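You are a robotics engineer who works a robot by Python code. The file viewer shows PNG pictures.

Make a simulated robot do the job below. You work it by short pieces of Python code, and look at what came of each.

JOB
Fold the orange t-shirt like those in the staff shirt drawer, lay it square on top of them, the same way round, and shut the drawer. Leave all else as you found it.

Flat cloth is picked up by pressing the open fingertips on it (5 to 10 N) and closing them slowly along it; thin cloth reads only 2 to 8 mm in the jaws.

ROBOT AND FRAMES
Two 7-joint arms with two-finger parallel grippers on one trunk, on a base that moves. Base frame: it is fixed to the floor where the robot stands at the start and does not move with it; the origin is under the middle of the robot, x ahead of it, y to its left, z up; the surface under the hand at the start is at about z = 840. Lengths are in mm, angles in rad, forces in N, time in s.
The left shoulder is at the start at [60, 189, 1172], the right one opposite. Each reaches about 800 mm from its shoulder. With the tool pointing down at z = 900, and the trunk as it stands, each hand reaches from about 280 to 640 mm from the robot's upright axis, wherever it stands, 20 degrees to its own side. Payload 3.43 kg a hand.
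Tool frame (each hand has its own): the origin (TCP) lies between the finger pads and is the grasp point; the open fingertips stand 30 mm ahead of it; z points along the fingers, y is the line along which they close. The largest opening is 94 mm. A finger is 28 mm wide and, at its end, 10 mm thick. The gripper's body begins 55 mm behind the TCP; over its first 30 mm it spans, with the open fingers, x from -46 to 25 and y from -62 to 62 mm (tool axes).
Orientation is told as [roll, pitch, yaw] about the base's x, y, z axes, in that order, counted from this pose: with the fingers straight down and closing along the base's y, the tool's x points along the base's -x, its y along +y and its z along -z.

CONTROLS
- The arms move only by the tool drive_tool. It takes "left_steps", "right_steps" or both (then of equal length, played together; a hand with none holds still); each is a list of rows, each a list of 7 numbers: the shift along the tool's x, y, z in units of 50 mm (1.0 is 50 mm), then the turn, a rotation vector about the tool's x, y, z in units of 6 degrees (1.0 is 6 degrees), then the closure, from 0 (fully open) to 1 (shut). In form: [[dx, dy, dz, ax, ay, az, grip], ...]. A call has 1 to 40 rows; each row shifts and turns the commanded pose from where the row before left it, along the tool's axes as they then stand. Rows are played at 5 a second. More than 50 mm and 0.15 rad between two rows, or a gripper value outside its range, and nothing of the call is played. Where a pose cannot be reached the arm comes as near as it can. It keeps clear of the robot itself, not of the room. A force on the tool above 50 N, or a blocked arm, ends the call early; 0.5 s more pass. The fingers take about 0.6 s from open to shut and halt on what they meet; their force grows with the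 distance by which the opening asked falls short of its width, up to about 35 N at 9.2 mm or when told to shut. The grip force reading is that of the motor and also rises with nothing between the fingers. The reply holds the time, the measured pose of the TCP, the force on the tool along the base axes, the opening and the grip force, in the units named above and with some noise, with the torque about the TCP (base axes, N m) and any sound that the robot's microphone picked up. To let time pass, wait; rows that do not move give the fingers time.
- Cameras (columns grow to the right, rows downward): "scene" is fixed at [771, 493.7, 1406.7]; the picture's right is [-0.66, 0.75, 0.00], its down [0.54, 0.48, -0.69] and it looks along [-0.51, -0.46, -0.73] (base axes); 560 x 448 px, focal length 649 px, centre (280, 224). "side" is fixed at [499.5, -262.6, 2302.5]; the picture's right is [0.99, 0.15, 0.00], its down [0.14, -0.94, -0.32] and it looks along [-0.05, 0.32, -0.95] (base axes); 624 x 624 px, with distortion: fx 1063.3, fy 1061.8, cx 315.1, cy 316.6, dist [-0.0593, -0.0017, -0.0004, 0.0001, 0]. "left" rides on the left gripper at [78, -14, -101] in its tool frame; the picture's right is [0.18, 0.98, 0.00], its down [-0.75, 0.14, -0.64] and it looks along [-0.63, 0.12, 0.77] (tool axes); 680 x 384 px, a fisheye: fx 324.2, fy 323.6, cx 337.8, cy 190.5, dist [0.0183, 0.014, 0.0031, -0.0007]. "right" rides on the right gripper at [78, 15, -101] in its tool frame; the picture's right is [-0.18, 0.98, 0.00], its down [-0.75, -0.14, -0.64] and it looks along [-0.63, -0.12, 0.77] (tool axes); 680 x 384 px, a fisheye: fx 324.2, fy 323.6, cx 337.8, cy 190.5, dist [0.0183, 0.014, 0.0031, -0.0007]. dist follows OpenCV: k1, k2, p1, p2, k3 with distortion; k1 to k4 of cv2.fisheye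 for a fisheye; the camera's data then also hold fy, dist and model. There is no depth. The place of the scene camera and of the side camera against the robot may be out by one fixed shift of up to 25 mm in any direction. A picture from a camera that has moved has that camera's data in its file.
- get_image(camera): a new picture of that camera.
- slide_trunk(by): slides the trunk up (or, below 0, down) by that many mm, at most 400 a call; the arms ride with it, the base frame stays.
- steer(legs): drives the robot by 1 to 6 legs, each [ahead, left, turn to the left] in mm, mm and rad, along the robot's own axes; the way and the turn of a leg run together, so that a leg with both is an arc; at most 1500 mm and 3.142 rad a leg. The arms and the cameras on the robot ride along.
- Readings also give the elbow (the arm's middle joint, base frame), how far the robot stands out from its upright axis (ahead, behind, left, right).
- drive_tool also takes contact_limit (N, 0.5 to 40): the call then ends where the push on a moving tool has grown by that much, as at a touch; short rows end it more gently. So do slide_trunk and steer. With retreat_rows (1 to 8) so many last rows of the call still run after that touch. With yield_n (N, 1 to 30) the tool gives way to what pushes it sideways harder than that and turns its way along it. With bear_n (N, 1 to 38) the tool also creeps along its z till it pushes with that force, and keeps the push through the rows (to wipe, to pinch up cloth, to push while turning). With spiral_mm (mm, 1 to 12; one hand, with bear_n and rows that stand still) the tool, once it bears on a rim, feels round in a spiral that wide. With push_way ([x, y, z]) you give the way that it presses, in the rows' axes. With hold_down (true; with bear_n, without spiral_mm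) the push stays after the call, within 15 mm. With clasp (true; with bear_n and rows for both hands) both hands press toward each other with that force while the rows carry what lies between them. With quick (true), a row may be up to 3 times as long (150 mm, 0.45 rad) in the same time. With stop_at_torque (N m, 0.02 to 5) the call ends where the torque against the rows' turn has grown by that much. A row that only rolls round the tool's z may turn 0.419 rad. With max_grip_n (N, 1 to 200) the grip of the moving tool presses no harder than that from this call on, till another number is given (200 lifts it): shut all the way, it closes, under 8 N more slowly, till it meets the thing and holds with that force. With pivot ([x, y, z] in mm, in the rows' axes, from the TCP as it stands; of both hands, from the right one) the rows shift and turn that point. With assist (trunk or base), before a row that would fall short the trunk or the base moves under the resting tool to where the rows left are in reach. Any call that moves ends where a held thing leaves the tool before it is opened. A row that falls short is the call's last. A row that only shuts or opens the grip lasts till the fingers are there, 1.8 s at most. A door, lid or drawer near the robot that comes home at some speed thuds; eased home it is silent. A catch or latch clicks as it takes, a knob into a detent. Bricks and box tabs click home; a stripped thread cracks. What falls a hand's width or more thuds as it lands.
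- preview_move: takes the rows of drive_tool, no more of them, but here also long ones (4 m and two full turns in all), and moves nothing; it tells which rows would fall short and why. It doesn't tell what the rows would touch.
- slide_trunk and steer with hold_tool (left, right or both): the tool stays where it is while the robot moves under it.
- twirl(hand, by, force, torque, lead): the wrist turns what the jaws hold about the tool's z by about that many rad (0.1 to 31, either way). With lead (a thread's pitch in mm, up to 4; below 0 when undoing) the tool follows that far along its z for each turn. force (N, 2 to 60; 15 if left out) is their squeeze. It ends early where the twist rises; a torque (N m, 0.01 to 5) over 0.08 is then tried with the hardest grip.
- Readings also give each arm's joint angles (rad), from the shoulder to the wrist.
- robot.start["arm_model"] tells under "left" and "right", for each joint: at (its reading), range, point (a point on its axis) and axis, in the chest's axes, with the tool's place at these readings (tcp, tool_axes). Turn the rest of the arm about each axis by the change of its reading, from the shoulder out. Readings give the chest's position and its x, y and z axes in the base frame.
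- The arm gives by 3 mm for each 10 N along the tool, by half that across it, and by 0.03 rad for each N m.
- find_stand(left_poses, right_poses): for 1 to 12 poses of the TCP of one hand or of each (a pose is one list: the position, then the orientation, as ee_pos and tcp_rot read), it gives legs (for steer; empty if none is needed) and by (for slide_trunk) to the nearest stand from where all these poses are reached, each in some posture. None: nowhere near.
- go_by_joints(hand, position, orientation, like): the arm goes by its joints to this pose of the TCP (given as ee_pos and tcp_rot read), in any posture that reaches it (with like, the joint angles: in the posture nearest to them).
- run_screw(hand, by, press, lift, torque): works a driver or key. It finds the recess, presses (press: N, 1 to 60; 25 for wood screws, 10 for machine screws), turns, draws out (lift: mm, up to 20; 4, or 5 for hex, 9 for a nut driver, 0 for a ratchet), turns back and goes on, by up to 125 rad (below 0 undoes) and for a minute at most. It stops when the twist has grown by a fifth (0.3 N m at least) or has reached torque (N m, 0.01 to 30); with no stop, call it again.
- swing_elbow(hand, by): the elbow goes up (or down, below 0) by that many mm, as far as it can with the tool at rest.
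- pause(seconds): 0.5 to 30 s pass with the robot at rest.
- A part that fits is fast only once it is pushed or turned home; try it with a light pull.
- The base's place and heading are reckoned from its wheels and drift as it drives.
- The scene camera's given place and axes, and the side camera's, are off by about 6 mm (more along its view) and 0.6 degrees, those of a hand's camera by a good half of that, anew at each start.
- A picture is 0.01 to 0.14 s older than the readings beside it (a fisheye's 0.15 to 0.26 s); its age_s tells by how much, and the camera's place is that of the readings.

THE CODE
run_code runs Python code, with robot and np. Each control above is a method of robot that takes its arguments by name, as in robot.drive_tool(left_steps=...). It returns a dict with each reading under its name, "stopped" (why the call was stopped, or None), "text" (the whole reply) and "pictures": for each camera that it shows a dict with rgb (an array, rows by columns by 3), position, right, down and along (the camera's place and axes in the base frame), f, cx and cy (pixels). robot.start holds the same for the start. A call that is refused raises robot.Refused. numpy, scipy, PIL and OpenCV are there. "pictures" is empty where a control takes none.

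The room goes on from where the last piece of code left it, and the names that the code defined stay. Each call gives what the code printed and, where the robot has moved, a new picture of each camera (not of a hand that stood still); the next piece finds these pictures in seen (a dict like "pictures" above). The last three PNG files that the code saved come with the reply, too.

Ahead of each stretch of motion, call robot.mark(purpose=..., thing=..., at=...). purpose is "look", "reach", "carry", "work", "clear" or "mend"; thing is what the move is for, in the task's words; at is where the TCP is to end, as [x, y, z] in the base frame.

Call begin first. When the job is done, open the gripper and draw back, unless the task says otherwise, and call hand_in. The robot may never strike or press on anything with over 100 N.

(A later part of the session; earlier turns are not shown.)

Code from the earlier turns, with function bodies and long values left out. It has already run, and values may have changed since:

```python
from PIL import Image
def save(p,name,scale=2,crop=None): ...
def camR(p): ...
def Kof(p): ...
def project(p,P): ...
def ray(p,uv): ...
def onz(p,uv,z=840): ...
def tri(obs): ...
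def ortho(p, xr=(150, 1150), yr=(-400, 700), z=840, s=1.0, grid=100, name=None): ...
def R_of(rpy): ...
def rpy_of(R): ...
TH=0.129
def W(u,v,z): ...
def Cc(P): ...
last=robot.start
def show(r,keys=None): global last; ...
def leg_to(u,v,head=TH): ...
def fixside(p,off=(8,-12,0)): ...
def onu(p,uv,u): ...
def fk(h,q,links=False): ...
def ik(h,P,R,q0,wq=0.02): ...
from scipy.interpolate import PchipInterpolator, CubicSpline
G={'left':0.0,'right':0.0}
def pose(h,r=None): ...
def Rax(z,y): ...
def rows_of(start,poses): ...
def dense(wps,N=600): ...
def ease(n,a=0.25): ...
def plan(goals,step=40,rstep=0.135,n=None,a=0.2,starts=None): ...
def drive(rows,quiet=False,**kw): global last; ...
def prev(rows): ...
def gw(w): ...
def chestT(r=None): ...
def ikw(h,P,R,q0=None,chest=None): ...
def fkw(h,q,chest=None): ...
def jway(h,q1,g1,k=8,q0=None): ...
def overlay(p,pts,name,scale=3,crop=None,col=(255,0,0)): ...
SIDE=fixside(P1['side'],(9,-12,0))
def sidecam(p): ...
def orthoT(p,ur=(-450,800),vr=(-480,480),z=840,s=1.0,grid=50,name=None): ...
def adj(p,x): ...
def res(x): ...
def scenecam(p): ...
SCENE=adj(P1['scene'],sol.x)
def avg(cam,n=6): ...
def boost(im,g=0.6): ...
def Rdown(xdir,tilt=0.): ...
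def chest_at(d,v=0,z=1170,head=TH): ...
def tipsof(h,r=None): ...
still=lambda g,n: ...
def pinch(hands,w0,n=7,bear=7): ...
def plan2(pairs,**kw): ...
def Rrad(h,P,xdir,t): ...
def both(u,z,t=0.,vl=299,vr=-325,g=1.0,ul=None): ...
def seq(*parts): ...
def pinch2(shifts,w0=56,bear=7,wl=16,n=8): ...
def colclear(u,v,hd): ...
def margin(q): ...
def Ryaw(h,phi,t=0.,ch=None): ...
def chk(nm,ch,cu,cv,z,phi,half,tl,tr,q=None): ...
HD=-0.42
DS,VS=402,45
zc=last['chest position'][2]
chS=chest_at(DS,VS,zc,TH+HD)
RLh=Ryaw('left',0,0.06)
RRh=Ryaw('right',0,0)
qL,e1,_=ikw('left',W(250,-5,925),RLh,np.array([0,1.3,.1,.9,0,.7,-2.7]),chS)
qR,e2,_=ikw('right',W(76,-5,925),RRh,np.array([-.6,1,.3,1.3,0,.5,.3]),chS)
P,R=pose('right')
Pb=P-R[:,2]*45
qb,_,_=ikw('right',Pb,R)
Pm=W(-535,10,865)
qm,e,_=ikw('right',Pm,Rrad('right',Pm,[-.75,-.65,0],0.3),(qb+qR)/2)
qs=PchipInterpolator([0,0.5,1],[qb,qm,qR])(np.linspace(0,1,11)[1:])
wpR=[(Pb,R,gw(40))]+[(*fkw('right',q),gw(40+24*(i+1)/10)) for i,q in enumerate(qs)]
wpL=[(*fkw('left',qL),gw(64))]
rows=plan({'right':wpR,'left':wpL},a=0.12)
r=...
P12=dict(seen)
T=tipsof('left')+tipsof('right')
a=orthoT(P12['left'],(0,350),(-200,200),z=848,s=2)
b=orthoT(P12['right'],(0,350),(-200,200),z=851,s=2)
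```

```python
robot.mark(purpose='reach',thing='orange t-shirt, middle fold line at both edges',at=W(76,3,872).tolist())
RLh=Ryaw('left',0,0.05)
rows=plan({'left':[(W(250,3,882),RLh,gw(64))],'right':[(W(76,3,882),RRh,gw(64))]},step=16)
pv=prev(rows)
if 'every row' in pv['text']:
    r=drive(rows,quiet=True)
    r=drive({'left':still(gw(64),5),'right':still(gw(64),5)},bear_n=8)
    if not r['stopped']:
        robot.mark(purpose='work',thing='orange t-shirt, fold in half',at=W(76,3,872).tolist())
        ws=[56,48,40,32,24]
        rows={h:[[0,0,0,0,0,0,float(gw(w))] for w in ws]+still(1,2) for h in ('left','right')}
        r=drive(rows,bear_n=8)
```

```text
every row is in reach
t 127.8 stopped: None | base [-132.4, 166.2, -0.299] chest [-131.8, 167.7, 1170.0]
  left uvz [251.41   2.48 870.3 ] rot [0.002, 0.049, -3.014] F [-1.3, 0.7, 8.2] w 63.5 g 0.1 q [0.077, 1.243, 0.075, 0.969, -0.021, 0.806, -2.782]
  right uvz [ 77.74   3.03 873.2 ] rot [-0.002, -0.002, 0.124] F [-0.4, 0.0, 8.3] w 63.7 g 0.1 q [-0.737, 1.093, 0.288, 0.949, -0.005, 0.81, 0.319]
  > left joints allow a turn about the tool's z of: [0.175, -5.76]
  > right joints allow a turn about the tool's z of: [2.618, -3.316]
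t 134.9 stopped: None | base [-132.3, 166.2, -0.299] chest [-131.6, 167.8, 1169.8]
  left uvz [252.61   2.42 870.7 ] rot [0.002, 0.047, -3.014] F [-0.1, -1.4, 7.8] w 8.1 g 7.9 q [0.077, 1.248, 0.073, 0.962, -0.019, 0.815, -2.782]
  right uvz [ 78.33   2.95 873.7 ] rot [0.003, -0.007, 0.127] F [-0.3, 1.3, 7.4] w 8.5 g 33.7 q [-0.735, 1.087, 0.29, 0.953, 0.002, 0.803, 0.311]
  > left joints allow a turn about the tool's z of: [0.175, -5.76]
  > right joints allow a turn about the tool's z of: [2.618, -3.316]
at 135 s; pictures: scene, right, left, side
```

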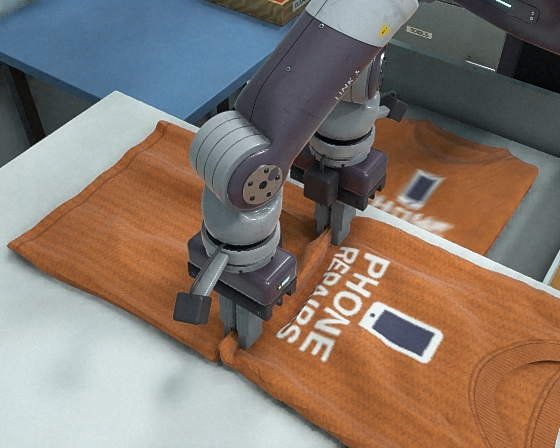

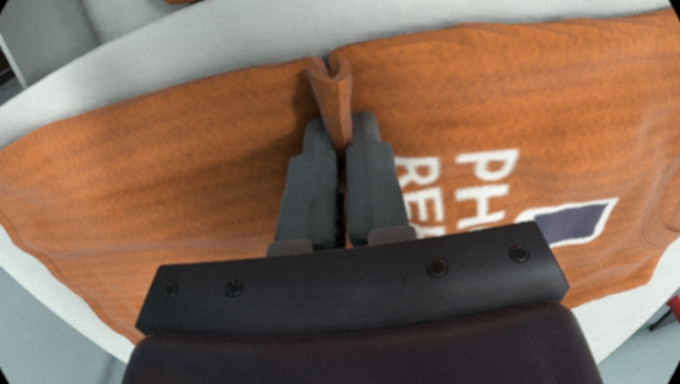

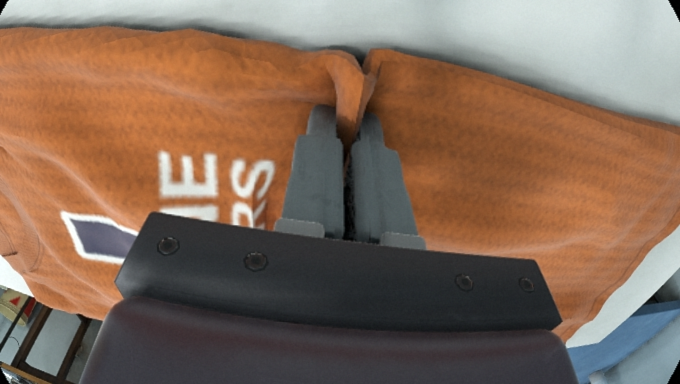

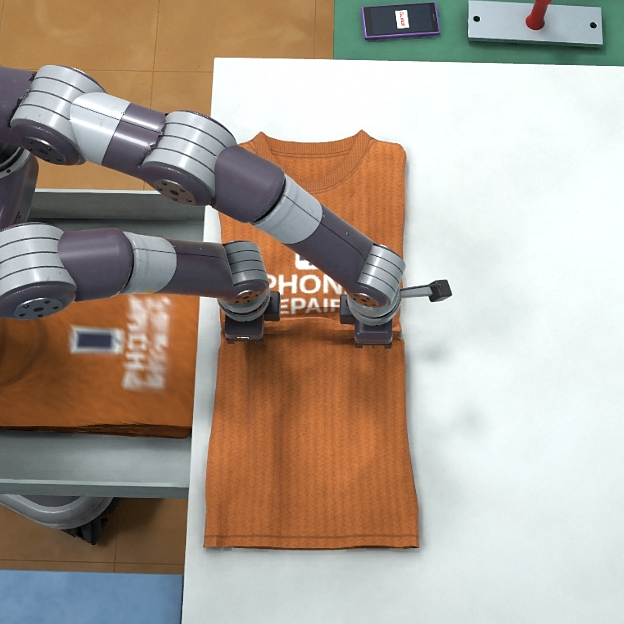

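```python
robot.mark(purpose='work',thing='orange t-shirt, fold in half',at=W(78,3,1065).tolist())
r=robot.slide_trunk(by=190); show(r)
```

```text
t 137.9 stopped: None | base [-132.3, 166.2, -0.299] chest [-128.7, 168.1, 1359.6]
  left uvz [ 253.06    2.77 1054.9 ] rot [-0.002, 0.043, -3.014] F [-0.5, 0.0, -0.5] w 7.8 g 8.3 q [0.075, 1.267, 0.038, 0.99, -0.024, 0.803, -2.779]
  right uvz [  78.27    2.45 1058.  ] rot [0.0, 0.002, 0.127] F [0.4, -0.2, -0.1] w 8.5 g 33.3 q [-0.737, 1.094, 0.291, 0.955, -0.002, 0.799, 0.314]
at 138 s; pictures: scene, right, left, side
```

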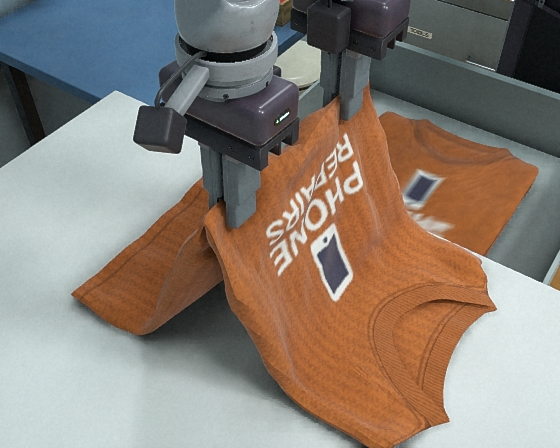

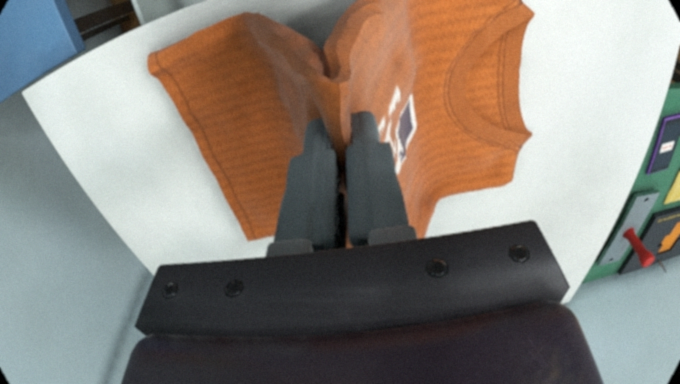

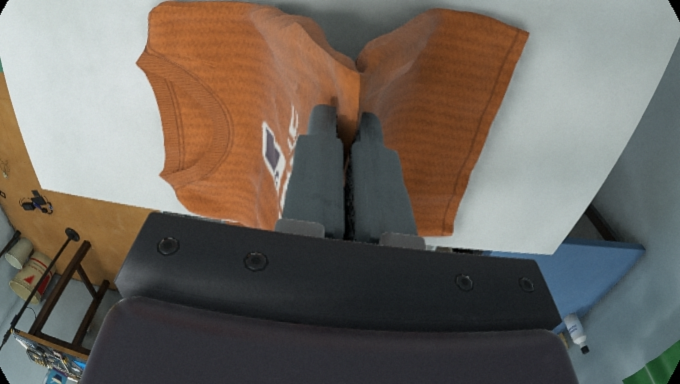

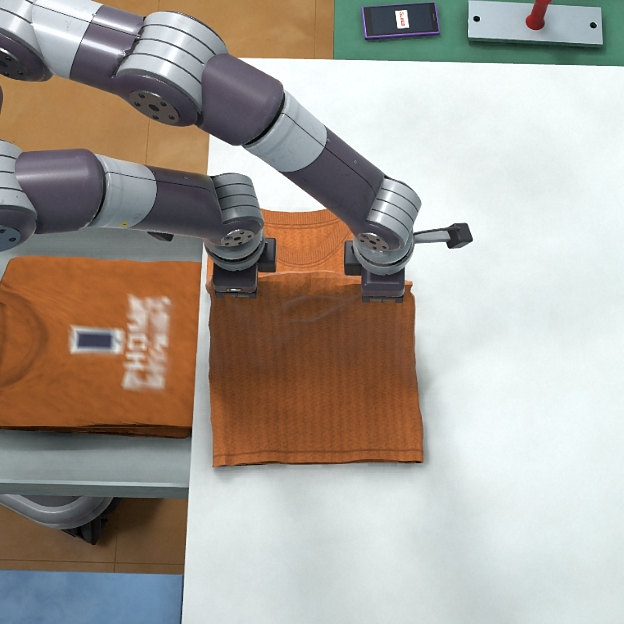

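```python
show(last); print(G)
def ridge(cu,cv,z,phi,half=88.5,tl=0.,tr=0.,g=1.0):
    d=np.array([np.cos(phi),np.sin(phi)])*half
    return (W(cu+d[0],cv+d[1],z-1),Ryaw('left',phi,tl),g),(W(cu-d[0],cv-d[1],z+2),Ryaw('right',phi,tr),g)
cb=Cc(last['chest position']); hd=np.arctan2(last['chest axes'][0][1],last['chest axes'][0][0])-TH; print(cb,hd)
AH=255
ce=cb[:2]+AH*np.array([np.cos(hd),np.sin(hd)]); phie=np.pi/2+hd
wp=[ridge(158,3,1140,0,88.5,0.06,0.01),ridge(135,2,1215,0,88.5,0.09,0.03)]
for s_ in np.linspace(0,1,9)[1:]:
    c=np.array([135,2])*(1-s_)+ce*s_
    wp.append(ridge(c[0],c[1],1215+22*min(1,s_*6),phie*s_,88.5,0.09*(1-s_),0.03*(1-s_)))
rowsT=plan2(wp,step=24,rstep=0.075,a=0.25)
print(ce,len(rowsT['left'])); pv=prev(rowsT)
```

```text
t 137.9 stopped: None | base [-132.3, 166.2, -0.299] chest [-128.7, 168.1, 1359.6]
  left uvz [ 253.06    2.77 1054.9 ] rot [-0.002, 0.043, -3.014] F [-0.5, 0.0, -0.5] w 7.8 g 8.3 q [0.075, 1.267, 0.038, 0.99, -0.024, 0.803, -2.779]
  right uvz [  78.27    2.45 1058.  ] rot [0.0, 0.002, 0.127] F [0.4, -0.2, -0.1] w 8.5 g 33.3 q [-0.737, 1.094, 0.291, 0.955, -0.002, 0.799, 0.314]
{'left': 1.0, 'right': 1.0}
[-394.93   39.23 1359.6 ] -0.4239624936630062
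[-162.51  -65.67] 30
every row is in reach
at 139 s; pictures: scene, side
```

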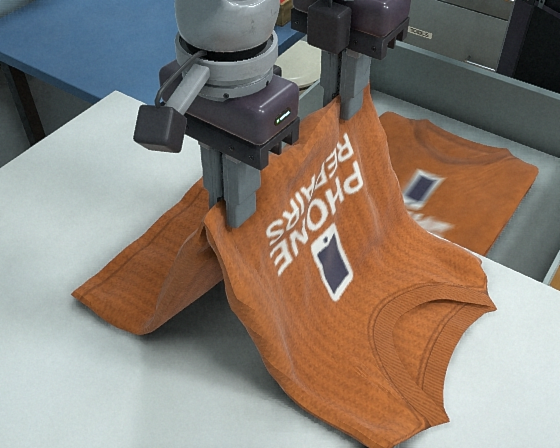

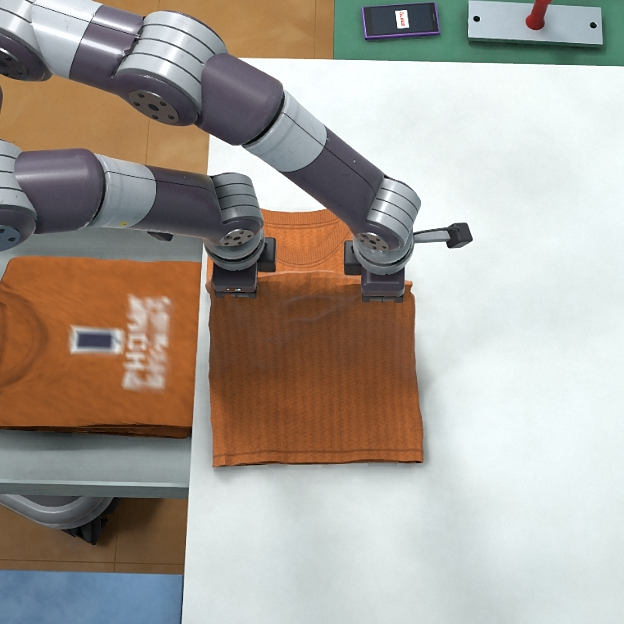

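```python
robot.mark(purpose='carry',thing='folded orange t-shirt',at=wp[-1][1][0].tolist())
r=drive(rowsT)
```

```text
t 146.1 stopped: None | base [-132.3, 166.2, -0.299] chest [-132.5, 167.3, 1362.2]
  left uvz [-128.16   14.   1235.1 ] rot [0.007, 0.004, -1.867] F [-0.2, 0.0, -0.6] w 7.8 g 7.6 q [-0.476, -0.115, 0.408, 2.354, -0.014, 0.489, -1.086]
  right uvz [-200.05 -146.79 1238.8 ] rot [0.0, 0.0, 1.276] F [0.3, 0.5, -0.6] w 8.3 g 32.7 q [-0.473, -0.171, 0.478, 2.3, 0.0, 0.532, -1.098]
  > left joints allow a turn about the tool's z of: [1.92, -4.014]
  > right joints allow a turn about the tool's z of: [4.014, -1.92]
at 146 s; pictures: scene, right, left, side
```

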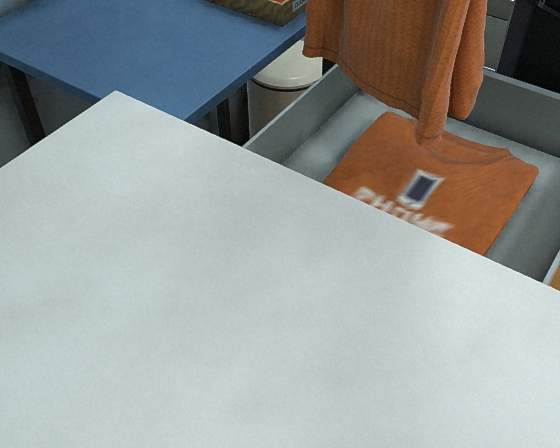

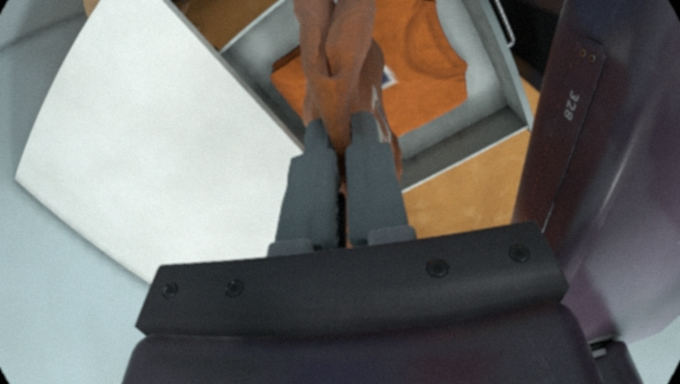

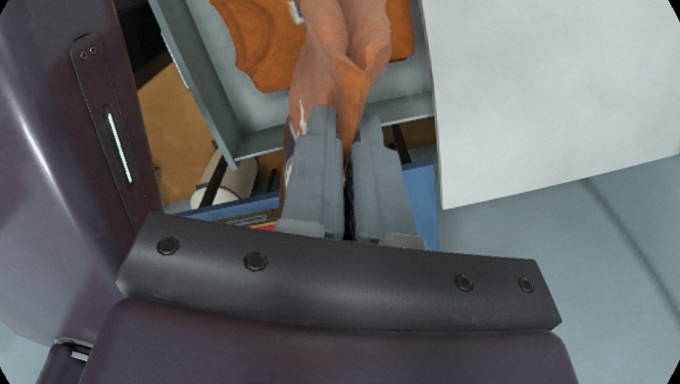

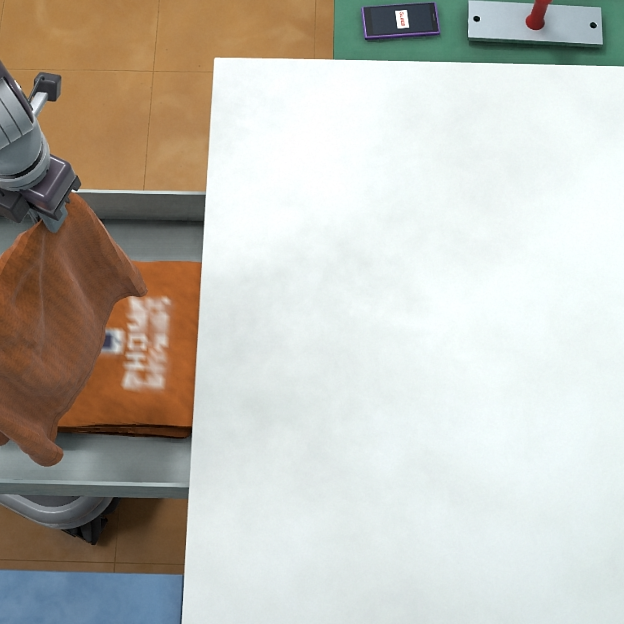

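```python
P13=dict(seen)
save(boost(P13['scene']['rgb'],0.75),'a.png',6,(290,0,510,160))
save(boost(P13['side']['rgb'],0.8),'b.png',4,(0,170,200,490))
```

```text
at 146 s; pictures: a.png, b.png
```

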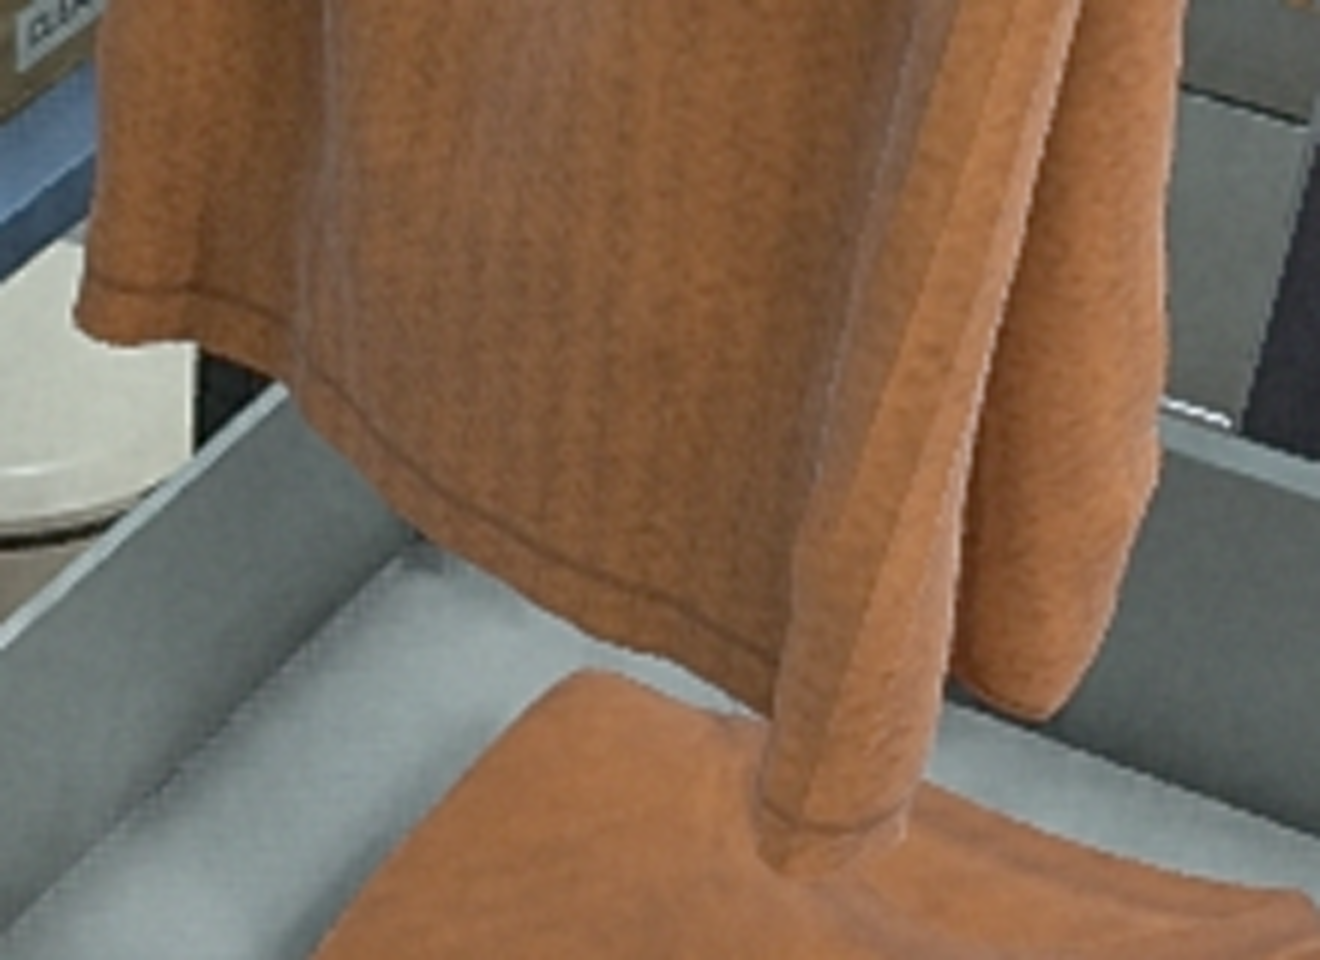

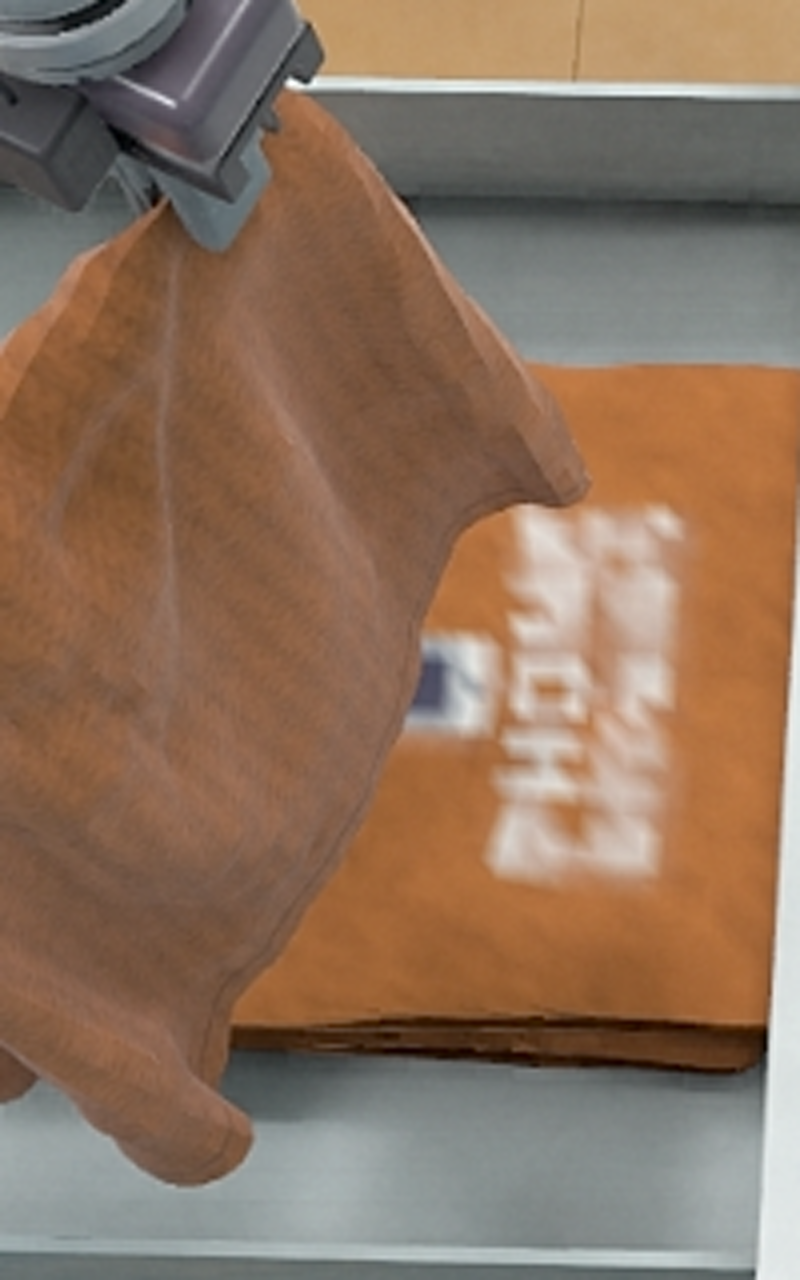

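```python
leg=leg_to(-620,15,TH+0.002); print(leg)
robot.mark(purpose='carry',thing='folded orange t-shirt',at=W(-368,-72,1238).tolist())
r=robot.steer(legs=[leg]); show(r); print(Cc(last['chest position']))
```

```text
[-213.06657545695654, -69.60063807019232, 0.43]
t 148.9 stopped: None | base [-351.9, 111.4, 0.133] chest [-351.8, 112.8, 1362.2]
  left uvz [-366.52  102.8  1235.7 ] rot [0.009, 0.003, -1.44] F [-0.4, -0.1, -0.6] w 7.8 g 7.2 q [-0.476, -0.117, 0.408, 2.354, -0.014, 0.489, -1.084]
  right uvz [-365.04  -73.15 1239.6 ] rot [-0.002, -0.001, 1.704] F [0.4, 0.2, -0.5] w 8.1 g 32.2 q [-0.473, -0.171, 0.478, 2.299, 0.0, 0.534, -1.098]
[-623.29   13.09 1362.2 ]
at 149 s; pictures: scene, right, left, side
```

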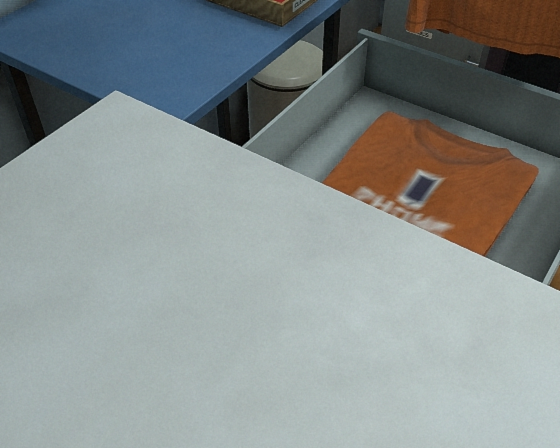

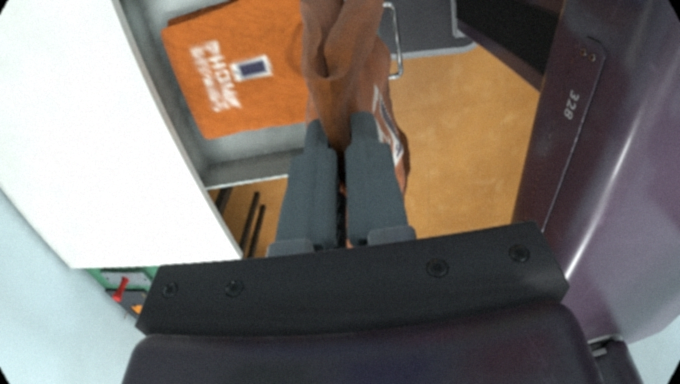

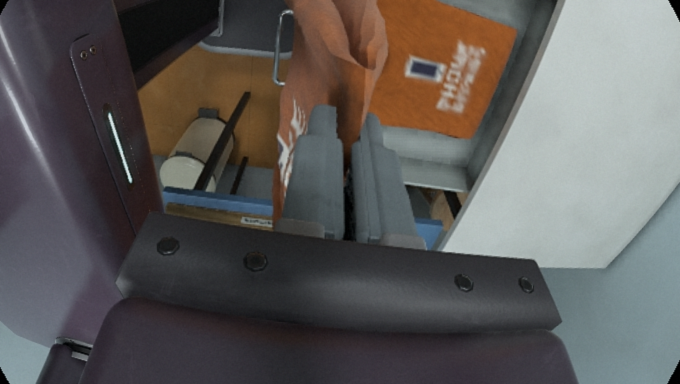

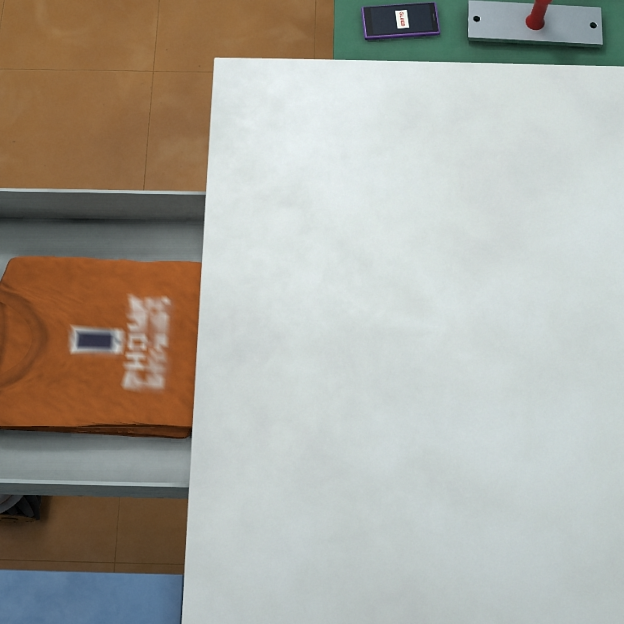

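```python
P14={c:robot.get_image(camera=c)['pictures'][c] for c in ('left','right','scene')}
save(P14['left'],'a.png',4,(250,0,600,240))
save(P14['right'],'b.png',4,(100,0,450,240))
a=orthoT(P14['left'],(-480,120),(-260,260),z=740,s=1.3)
b=orthoT(P14['right'],(-480,120),(-260,260),z=740,s=1.3)
Image.fromarray(np.hstack([a,b])).save('c.png')
print('table edge L',Cc(onz(P14['left'],[(556,2),(500,135),(445,240)],840)))
print('table edge R',Cc(onz(P14['right'],[(114,2),(170,125),(235,245)],840)))
```

```text
table edge L [[ -24.78  228.8   840.  ]
 [ -21.14  -36.02  840.  ]
 [ -15.48 -333.29  840.  ]]
table edge R [[ -14.28 -199.5   840.  ]
 [ -20.71   47.68  840.  ]
 [ -21.43  389.2   840.  ]]
at 152 s; pictures: a.png, b.png, c.png
```

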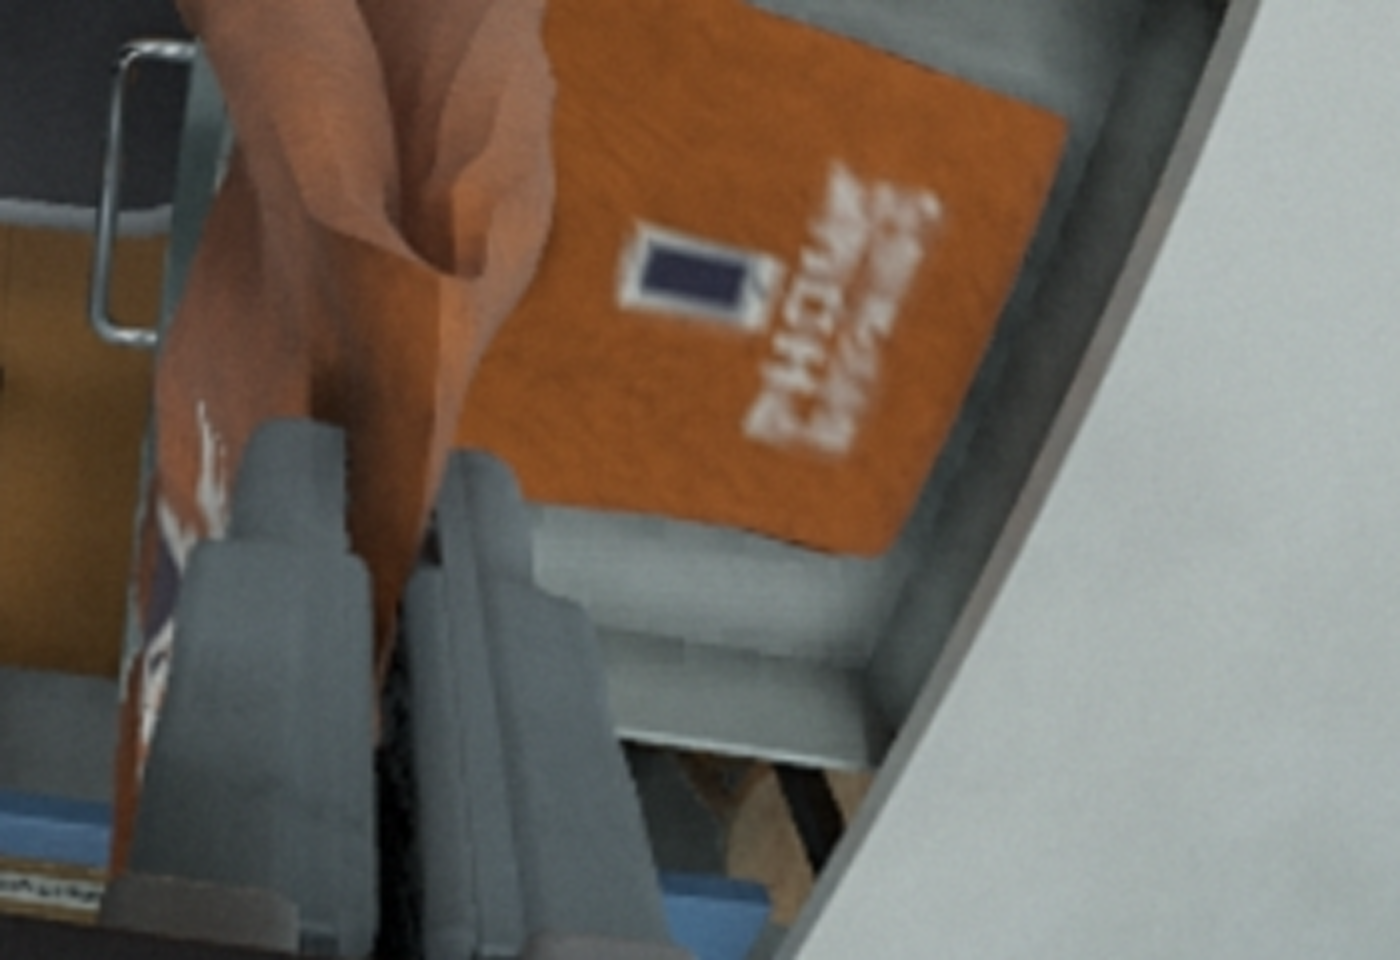

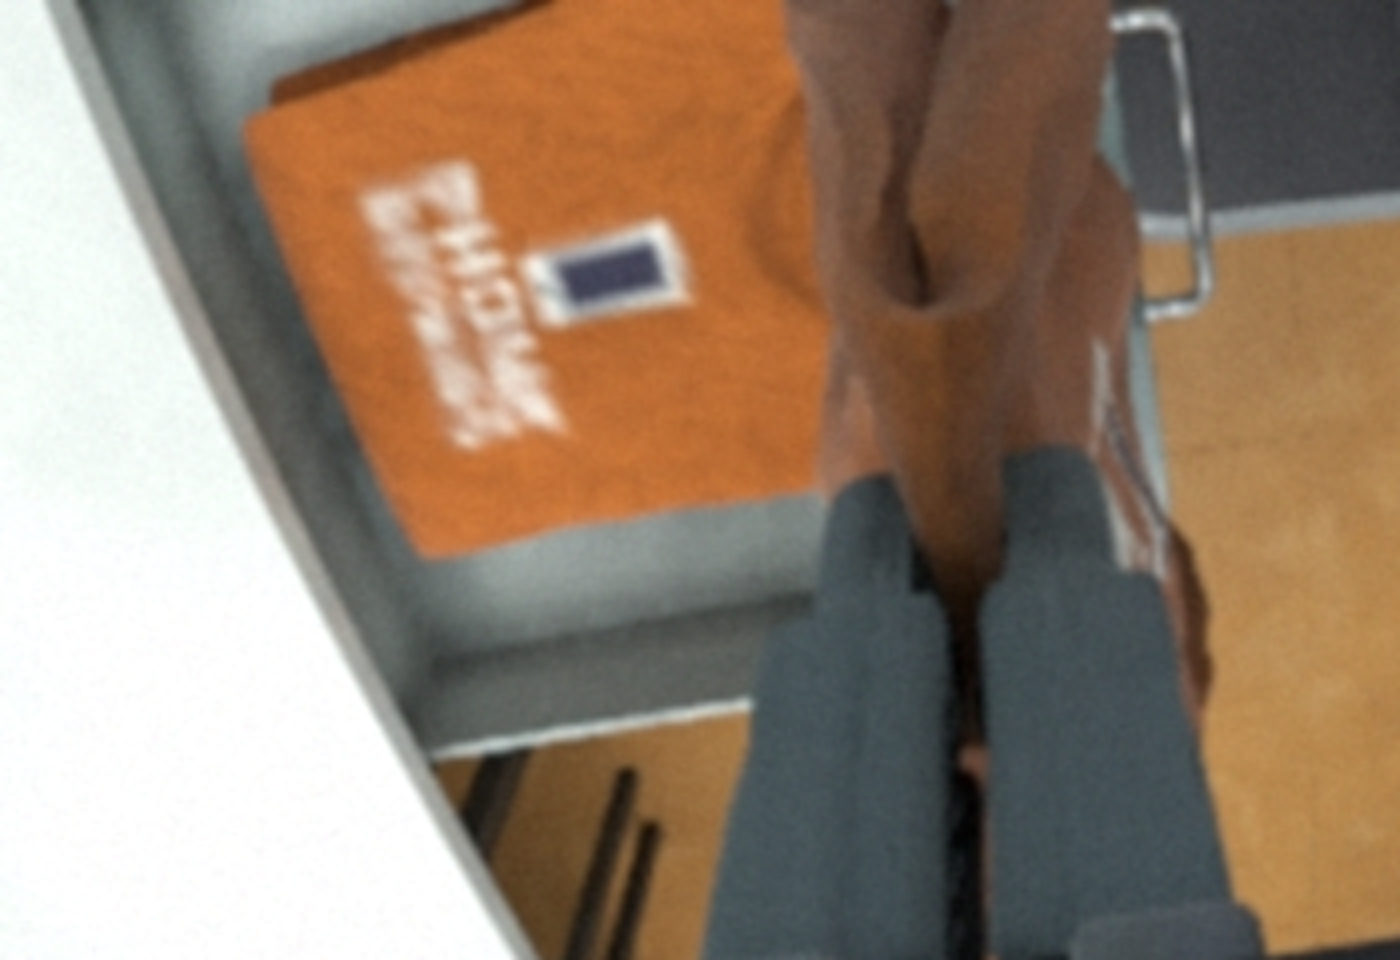

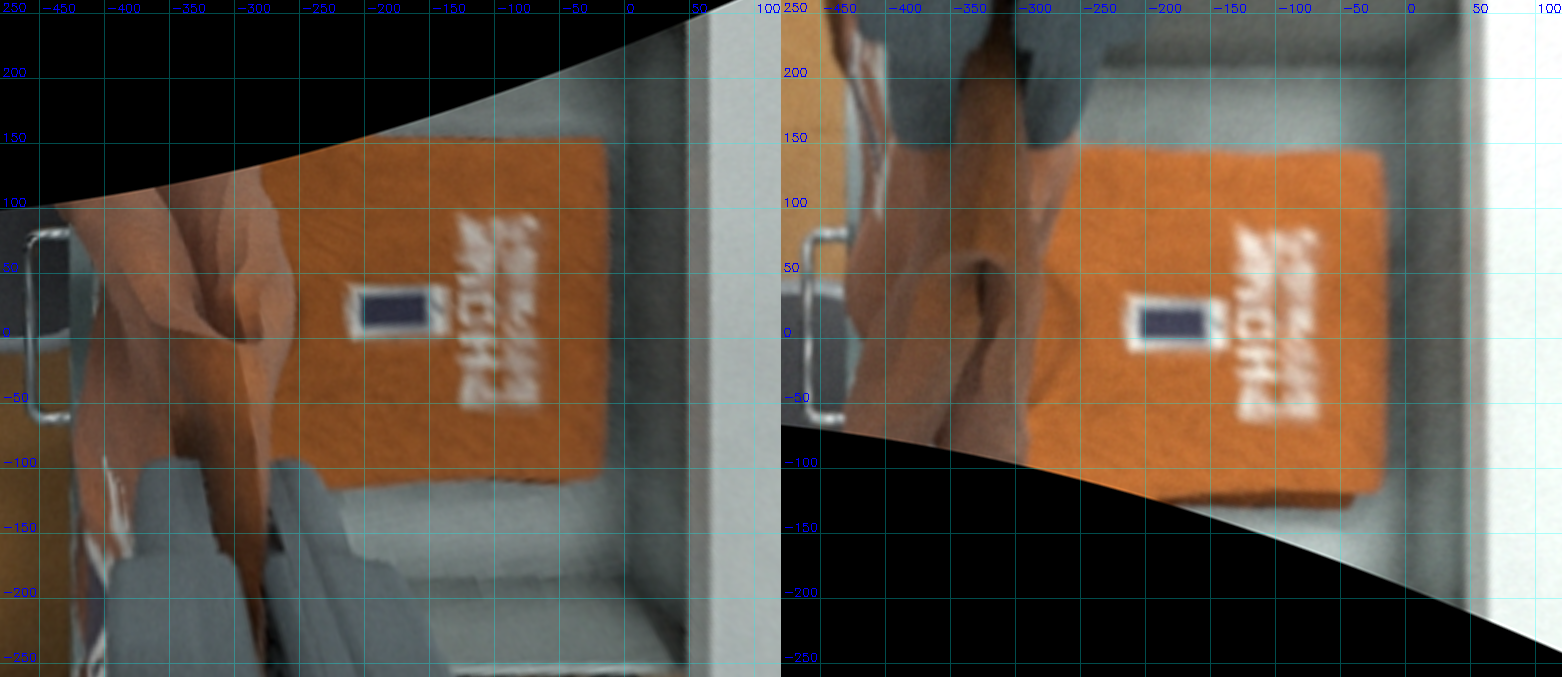

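```python
sc=robot.get_image(camera='scene')['pictures']['scene']
save(boost(sc['rgb'],0.7),'a.png',6,(340,0,560,130))
for uu in (-350,-335,-320,-305):
    print(uu,onu(SCENE,[(412,30),(470,41),(520,53)],uu))
print('front wall top',onu(SCENE,[(372,35),(480,68),(555,92)],-410))
print('earlier hem',Cc(onz(SCENE,[(290+600/6,638/6)],900)),Cc(onz(SCENE,[(290+600/6,638/6)],880)),Cc(onz(SIDE,[(370/4,170+790/4)],900)),Cc(onz(SIDE,[(370/4,170+790/4)],880)))
print(tri([(SCENE,(290+790/6,875/6)),(SIDE,(585/4,170+490/4))])[0]@np.eye(3),Cc(tri([(SCENE,(290+790/6,875/6)),(SIDE,(585/4,170+490/4))])[0]),Cc(tri([(SCENE,(290+80/6,325/6)),(SIDE,(230/4,170+1170/4))])[0]))
```

```text
-350 [[-350.   -120.98  885.1 ]
 [-350.    -24.24  896.96]
 [-350.     53.48  902.52]]
-335 [[-335.   -114.89  893.79]
 [-335.    -19.75  905.45]
 [-335.     56.69  910.92]]
-320 [[-320.   -108.8   902.48]
 [-320.    -15.25  913.94]
 [-320.     59.89  919.31]]
-305 [[-305.   -102.71  911.16]
 [-305.    -10.76  922.43]
 [-305.     63.1   927.71]]
front wall top [[-410.   -219.59  817.25]
 [-410.    -15.27  821.88]
 [-410.    110.55  822.9 ]]
earlier hem [[-123.17  -42.76  900.  ]] [[-149.82  -54.13  880.  ]] [[-134.73  -84.94  900.  ]] [[-139.22  -79.28  880.  ]]
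[195.15 199.03 899.2 ] [-69.79  28.24 899.2 ] [-172.67 -216.    895.22]
at 152 s; pictures: a.png
```

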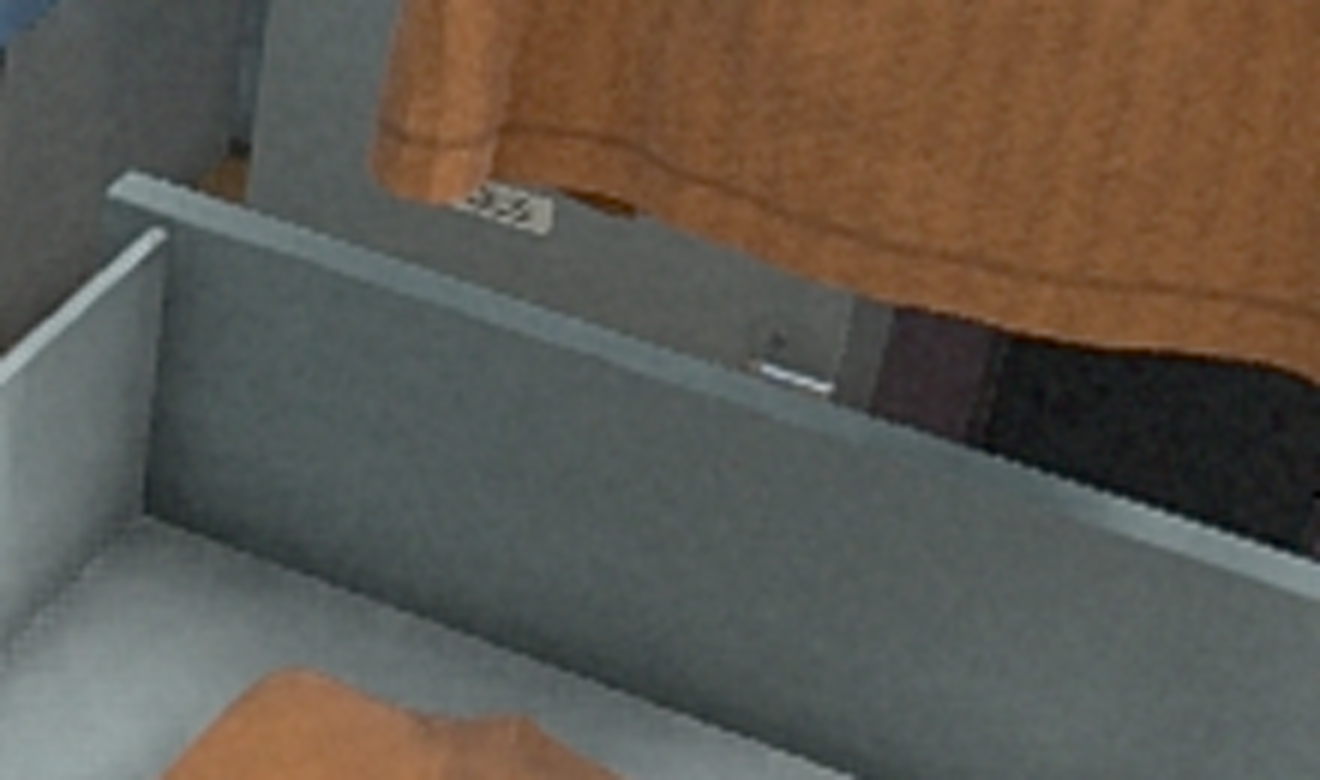

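```python
robot.mark(purpose='carry',thing='folded orange t-shirt',at=W(-346,-73,1116).tolist())
r=robot.steer(legs=[[-112,0,0]]); show(r)
if not r['stopped']:
    r=robot.slide_trunk(by=-122); show(r)
```

```text
t 154.1 stopped: None | base [-460.9, 99.2, 0.134] chest [-462.3, 98.7, 1362.1]
  left uvz [-478.19  103.27 1235.8 ] rot [0.01, 0.003, -1.44] F [0.3, -0.1, -0.8] w 7.8 g 7.8 q [-0.476, -0.117, 0.408, 2.354, -0.014, 0.489, -1.084]
  right uvz [-476.45  -73.01 1239.6 ] rot [-0.002, 0.0, 1.704] F [0.2, 0.0, -0.5] w 8.1 g 32.9 q [-0.473, -0.171, 0.478, 2.299, 0.0, 0.534, -1.098]
t 156.3 stopped: None | base [-460.7, 99.2, 0.134] chest [-460.6, 99.1, 1240.1]
  left uvz [-476.17  103.31 1114.  ] rot [0.009, 0.003, -1.44] F [0.0, -0.1, -0.2] w 7.8 g 7.5 q [-0.476, -0.119, 0.408, 2.353, -0.014, 0.492, -1.086]
  right uvz [-474.75  -73.13 1117.9 ] rot [0.0, 0.0, 1.704] F [0.5, 0.3, -0.9] w 8.1 g 32.2 q [-0.473, -0.173, 0.48, 2.297, 0.0, 0.538, -1.098]
at 156 s; pictures: scene, right, left, side
```

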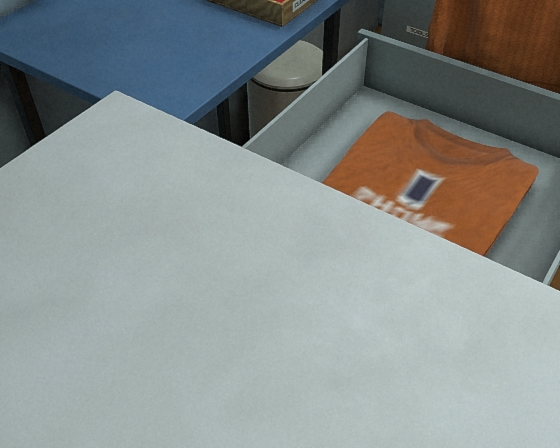

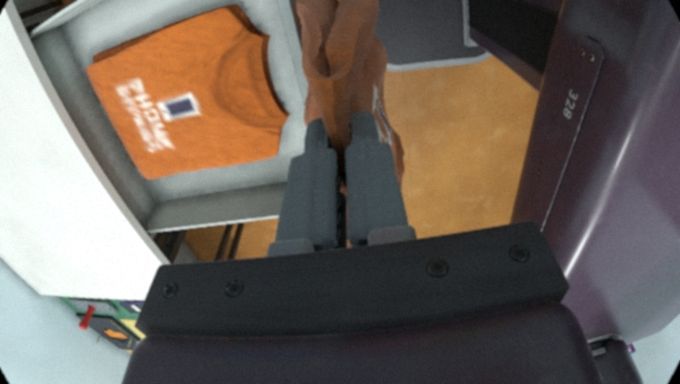

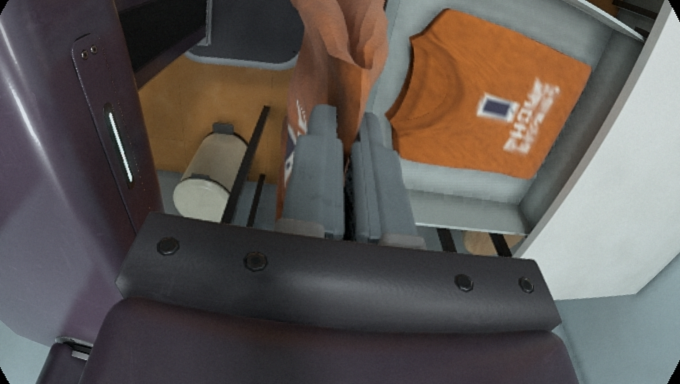

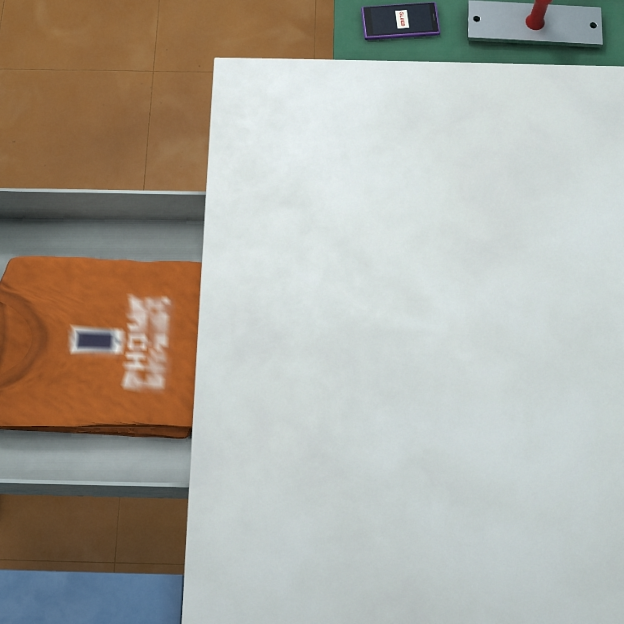

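```python
P15={c:robot.get_image(camera=c)['pictures'][c] for c in ('left','right')}
a=orthoT(P15['left'],(-450,80),(-200,220),z=735,s=1.5)
b=orthoT(P15['right'],(-450,80),(-200,220),z=735,s=1.5)
Image.fromarray(np.hstack([a,b])).save('a.png')
r=robot.steer(legs=[[105,0,0]]); show(r); print(Cc(last['chest position']))
```

```text
t 159.9 stopped: None | base [-354.8, 113.1, 0.131] chest [-354.0, 113.0, 1240.0]
  left uvz [-368.68  103.29 1113.  ] rot [0.007, 0.003, -1.44] F [0.3, -0.5, -0.6] w 7.8 g 7.7 q [-0.475, -0.117, 0.412, 2.353, -0.014, 0.49, -1.086]
  right uvz [-367.26  -73.16 1117.3 ] rot [0.0, 0.0, 1.704] F [0.2, 0.4, -0.5] w 8.1 g 32.1 q [-0.473, -0.171, 0.482, 2.297, 0.0, 0.536, -1.098]
[-625.45   13.57 1240.  ]
at 160 s; pictures: scene, right, left, side, a.png
```

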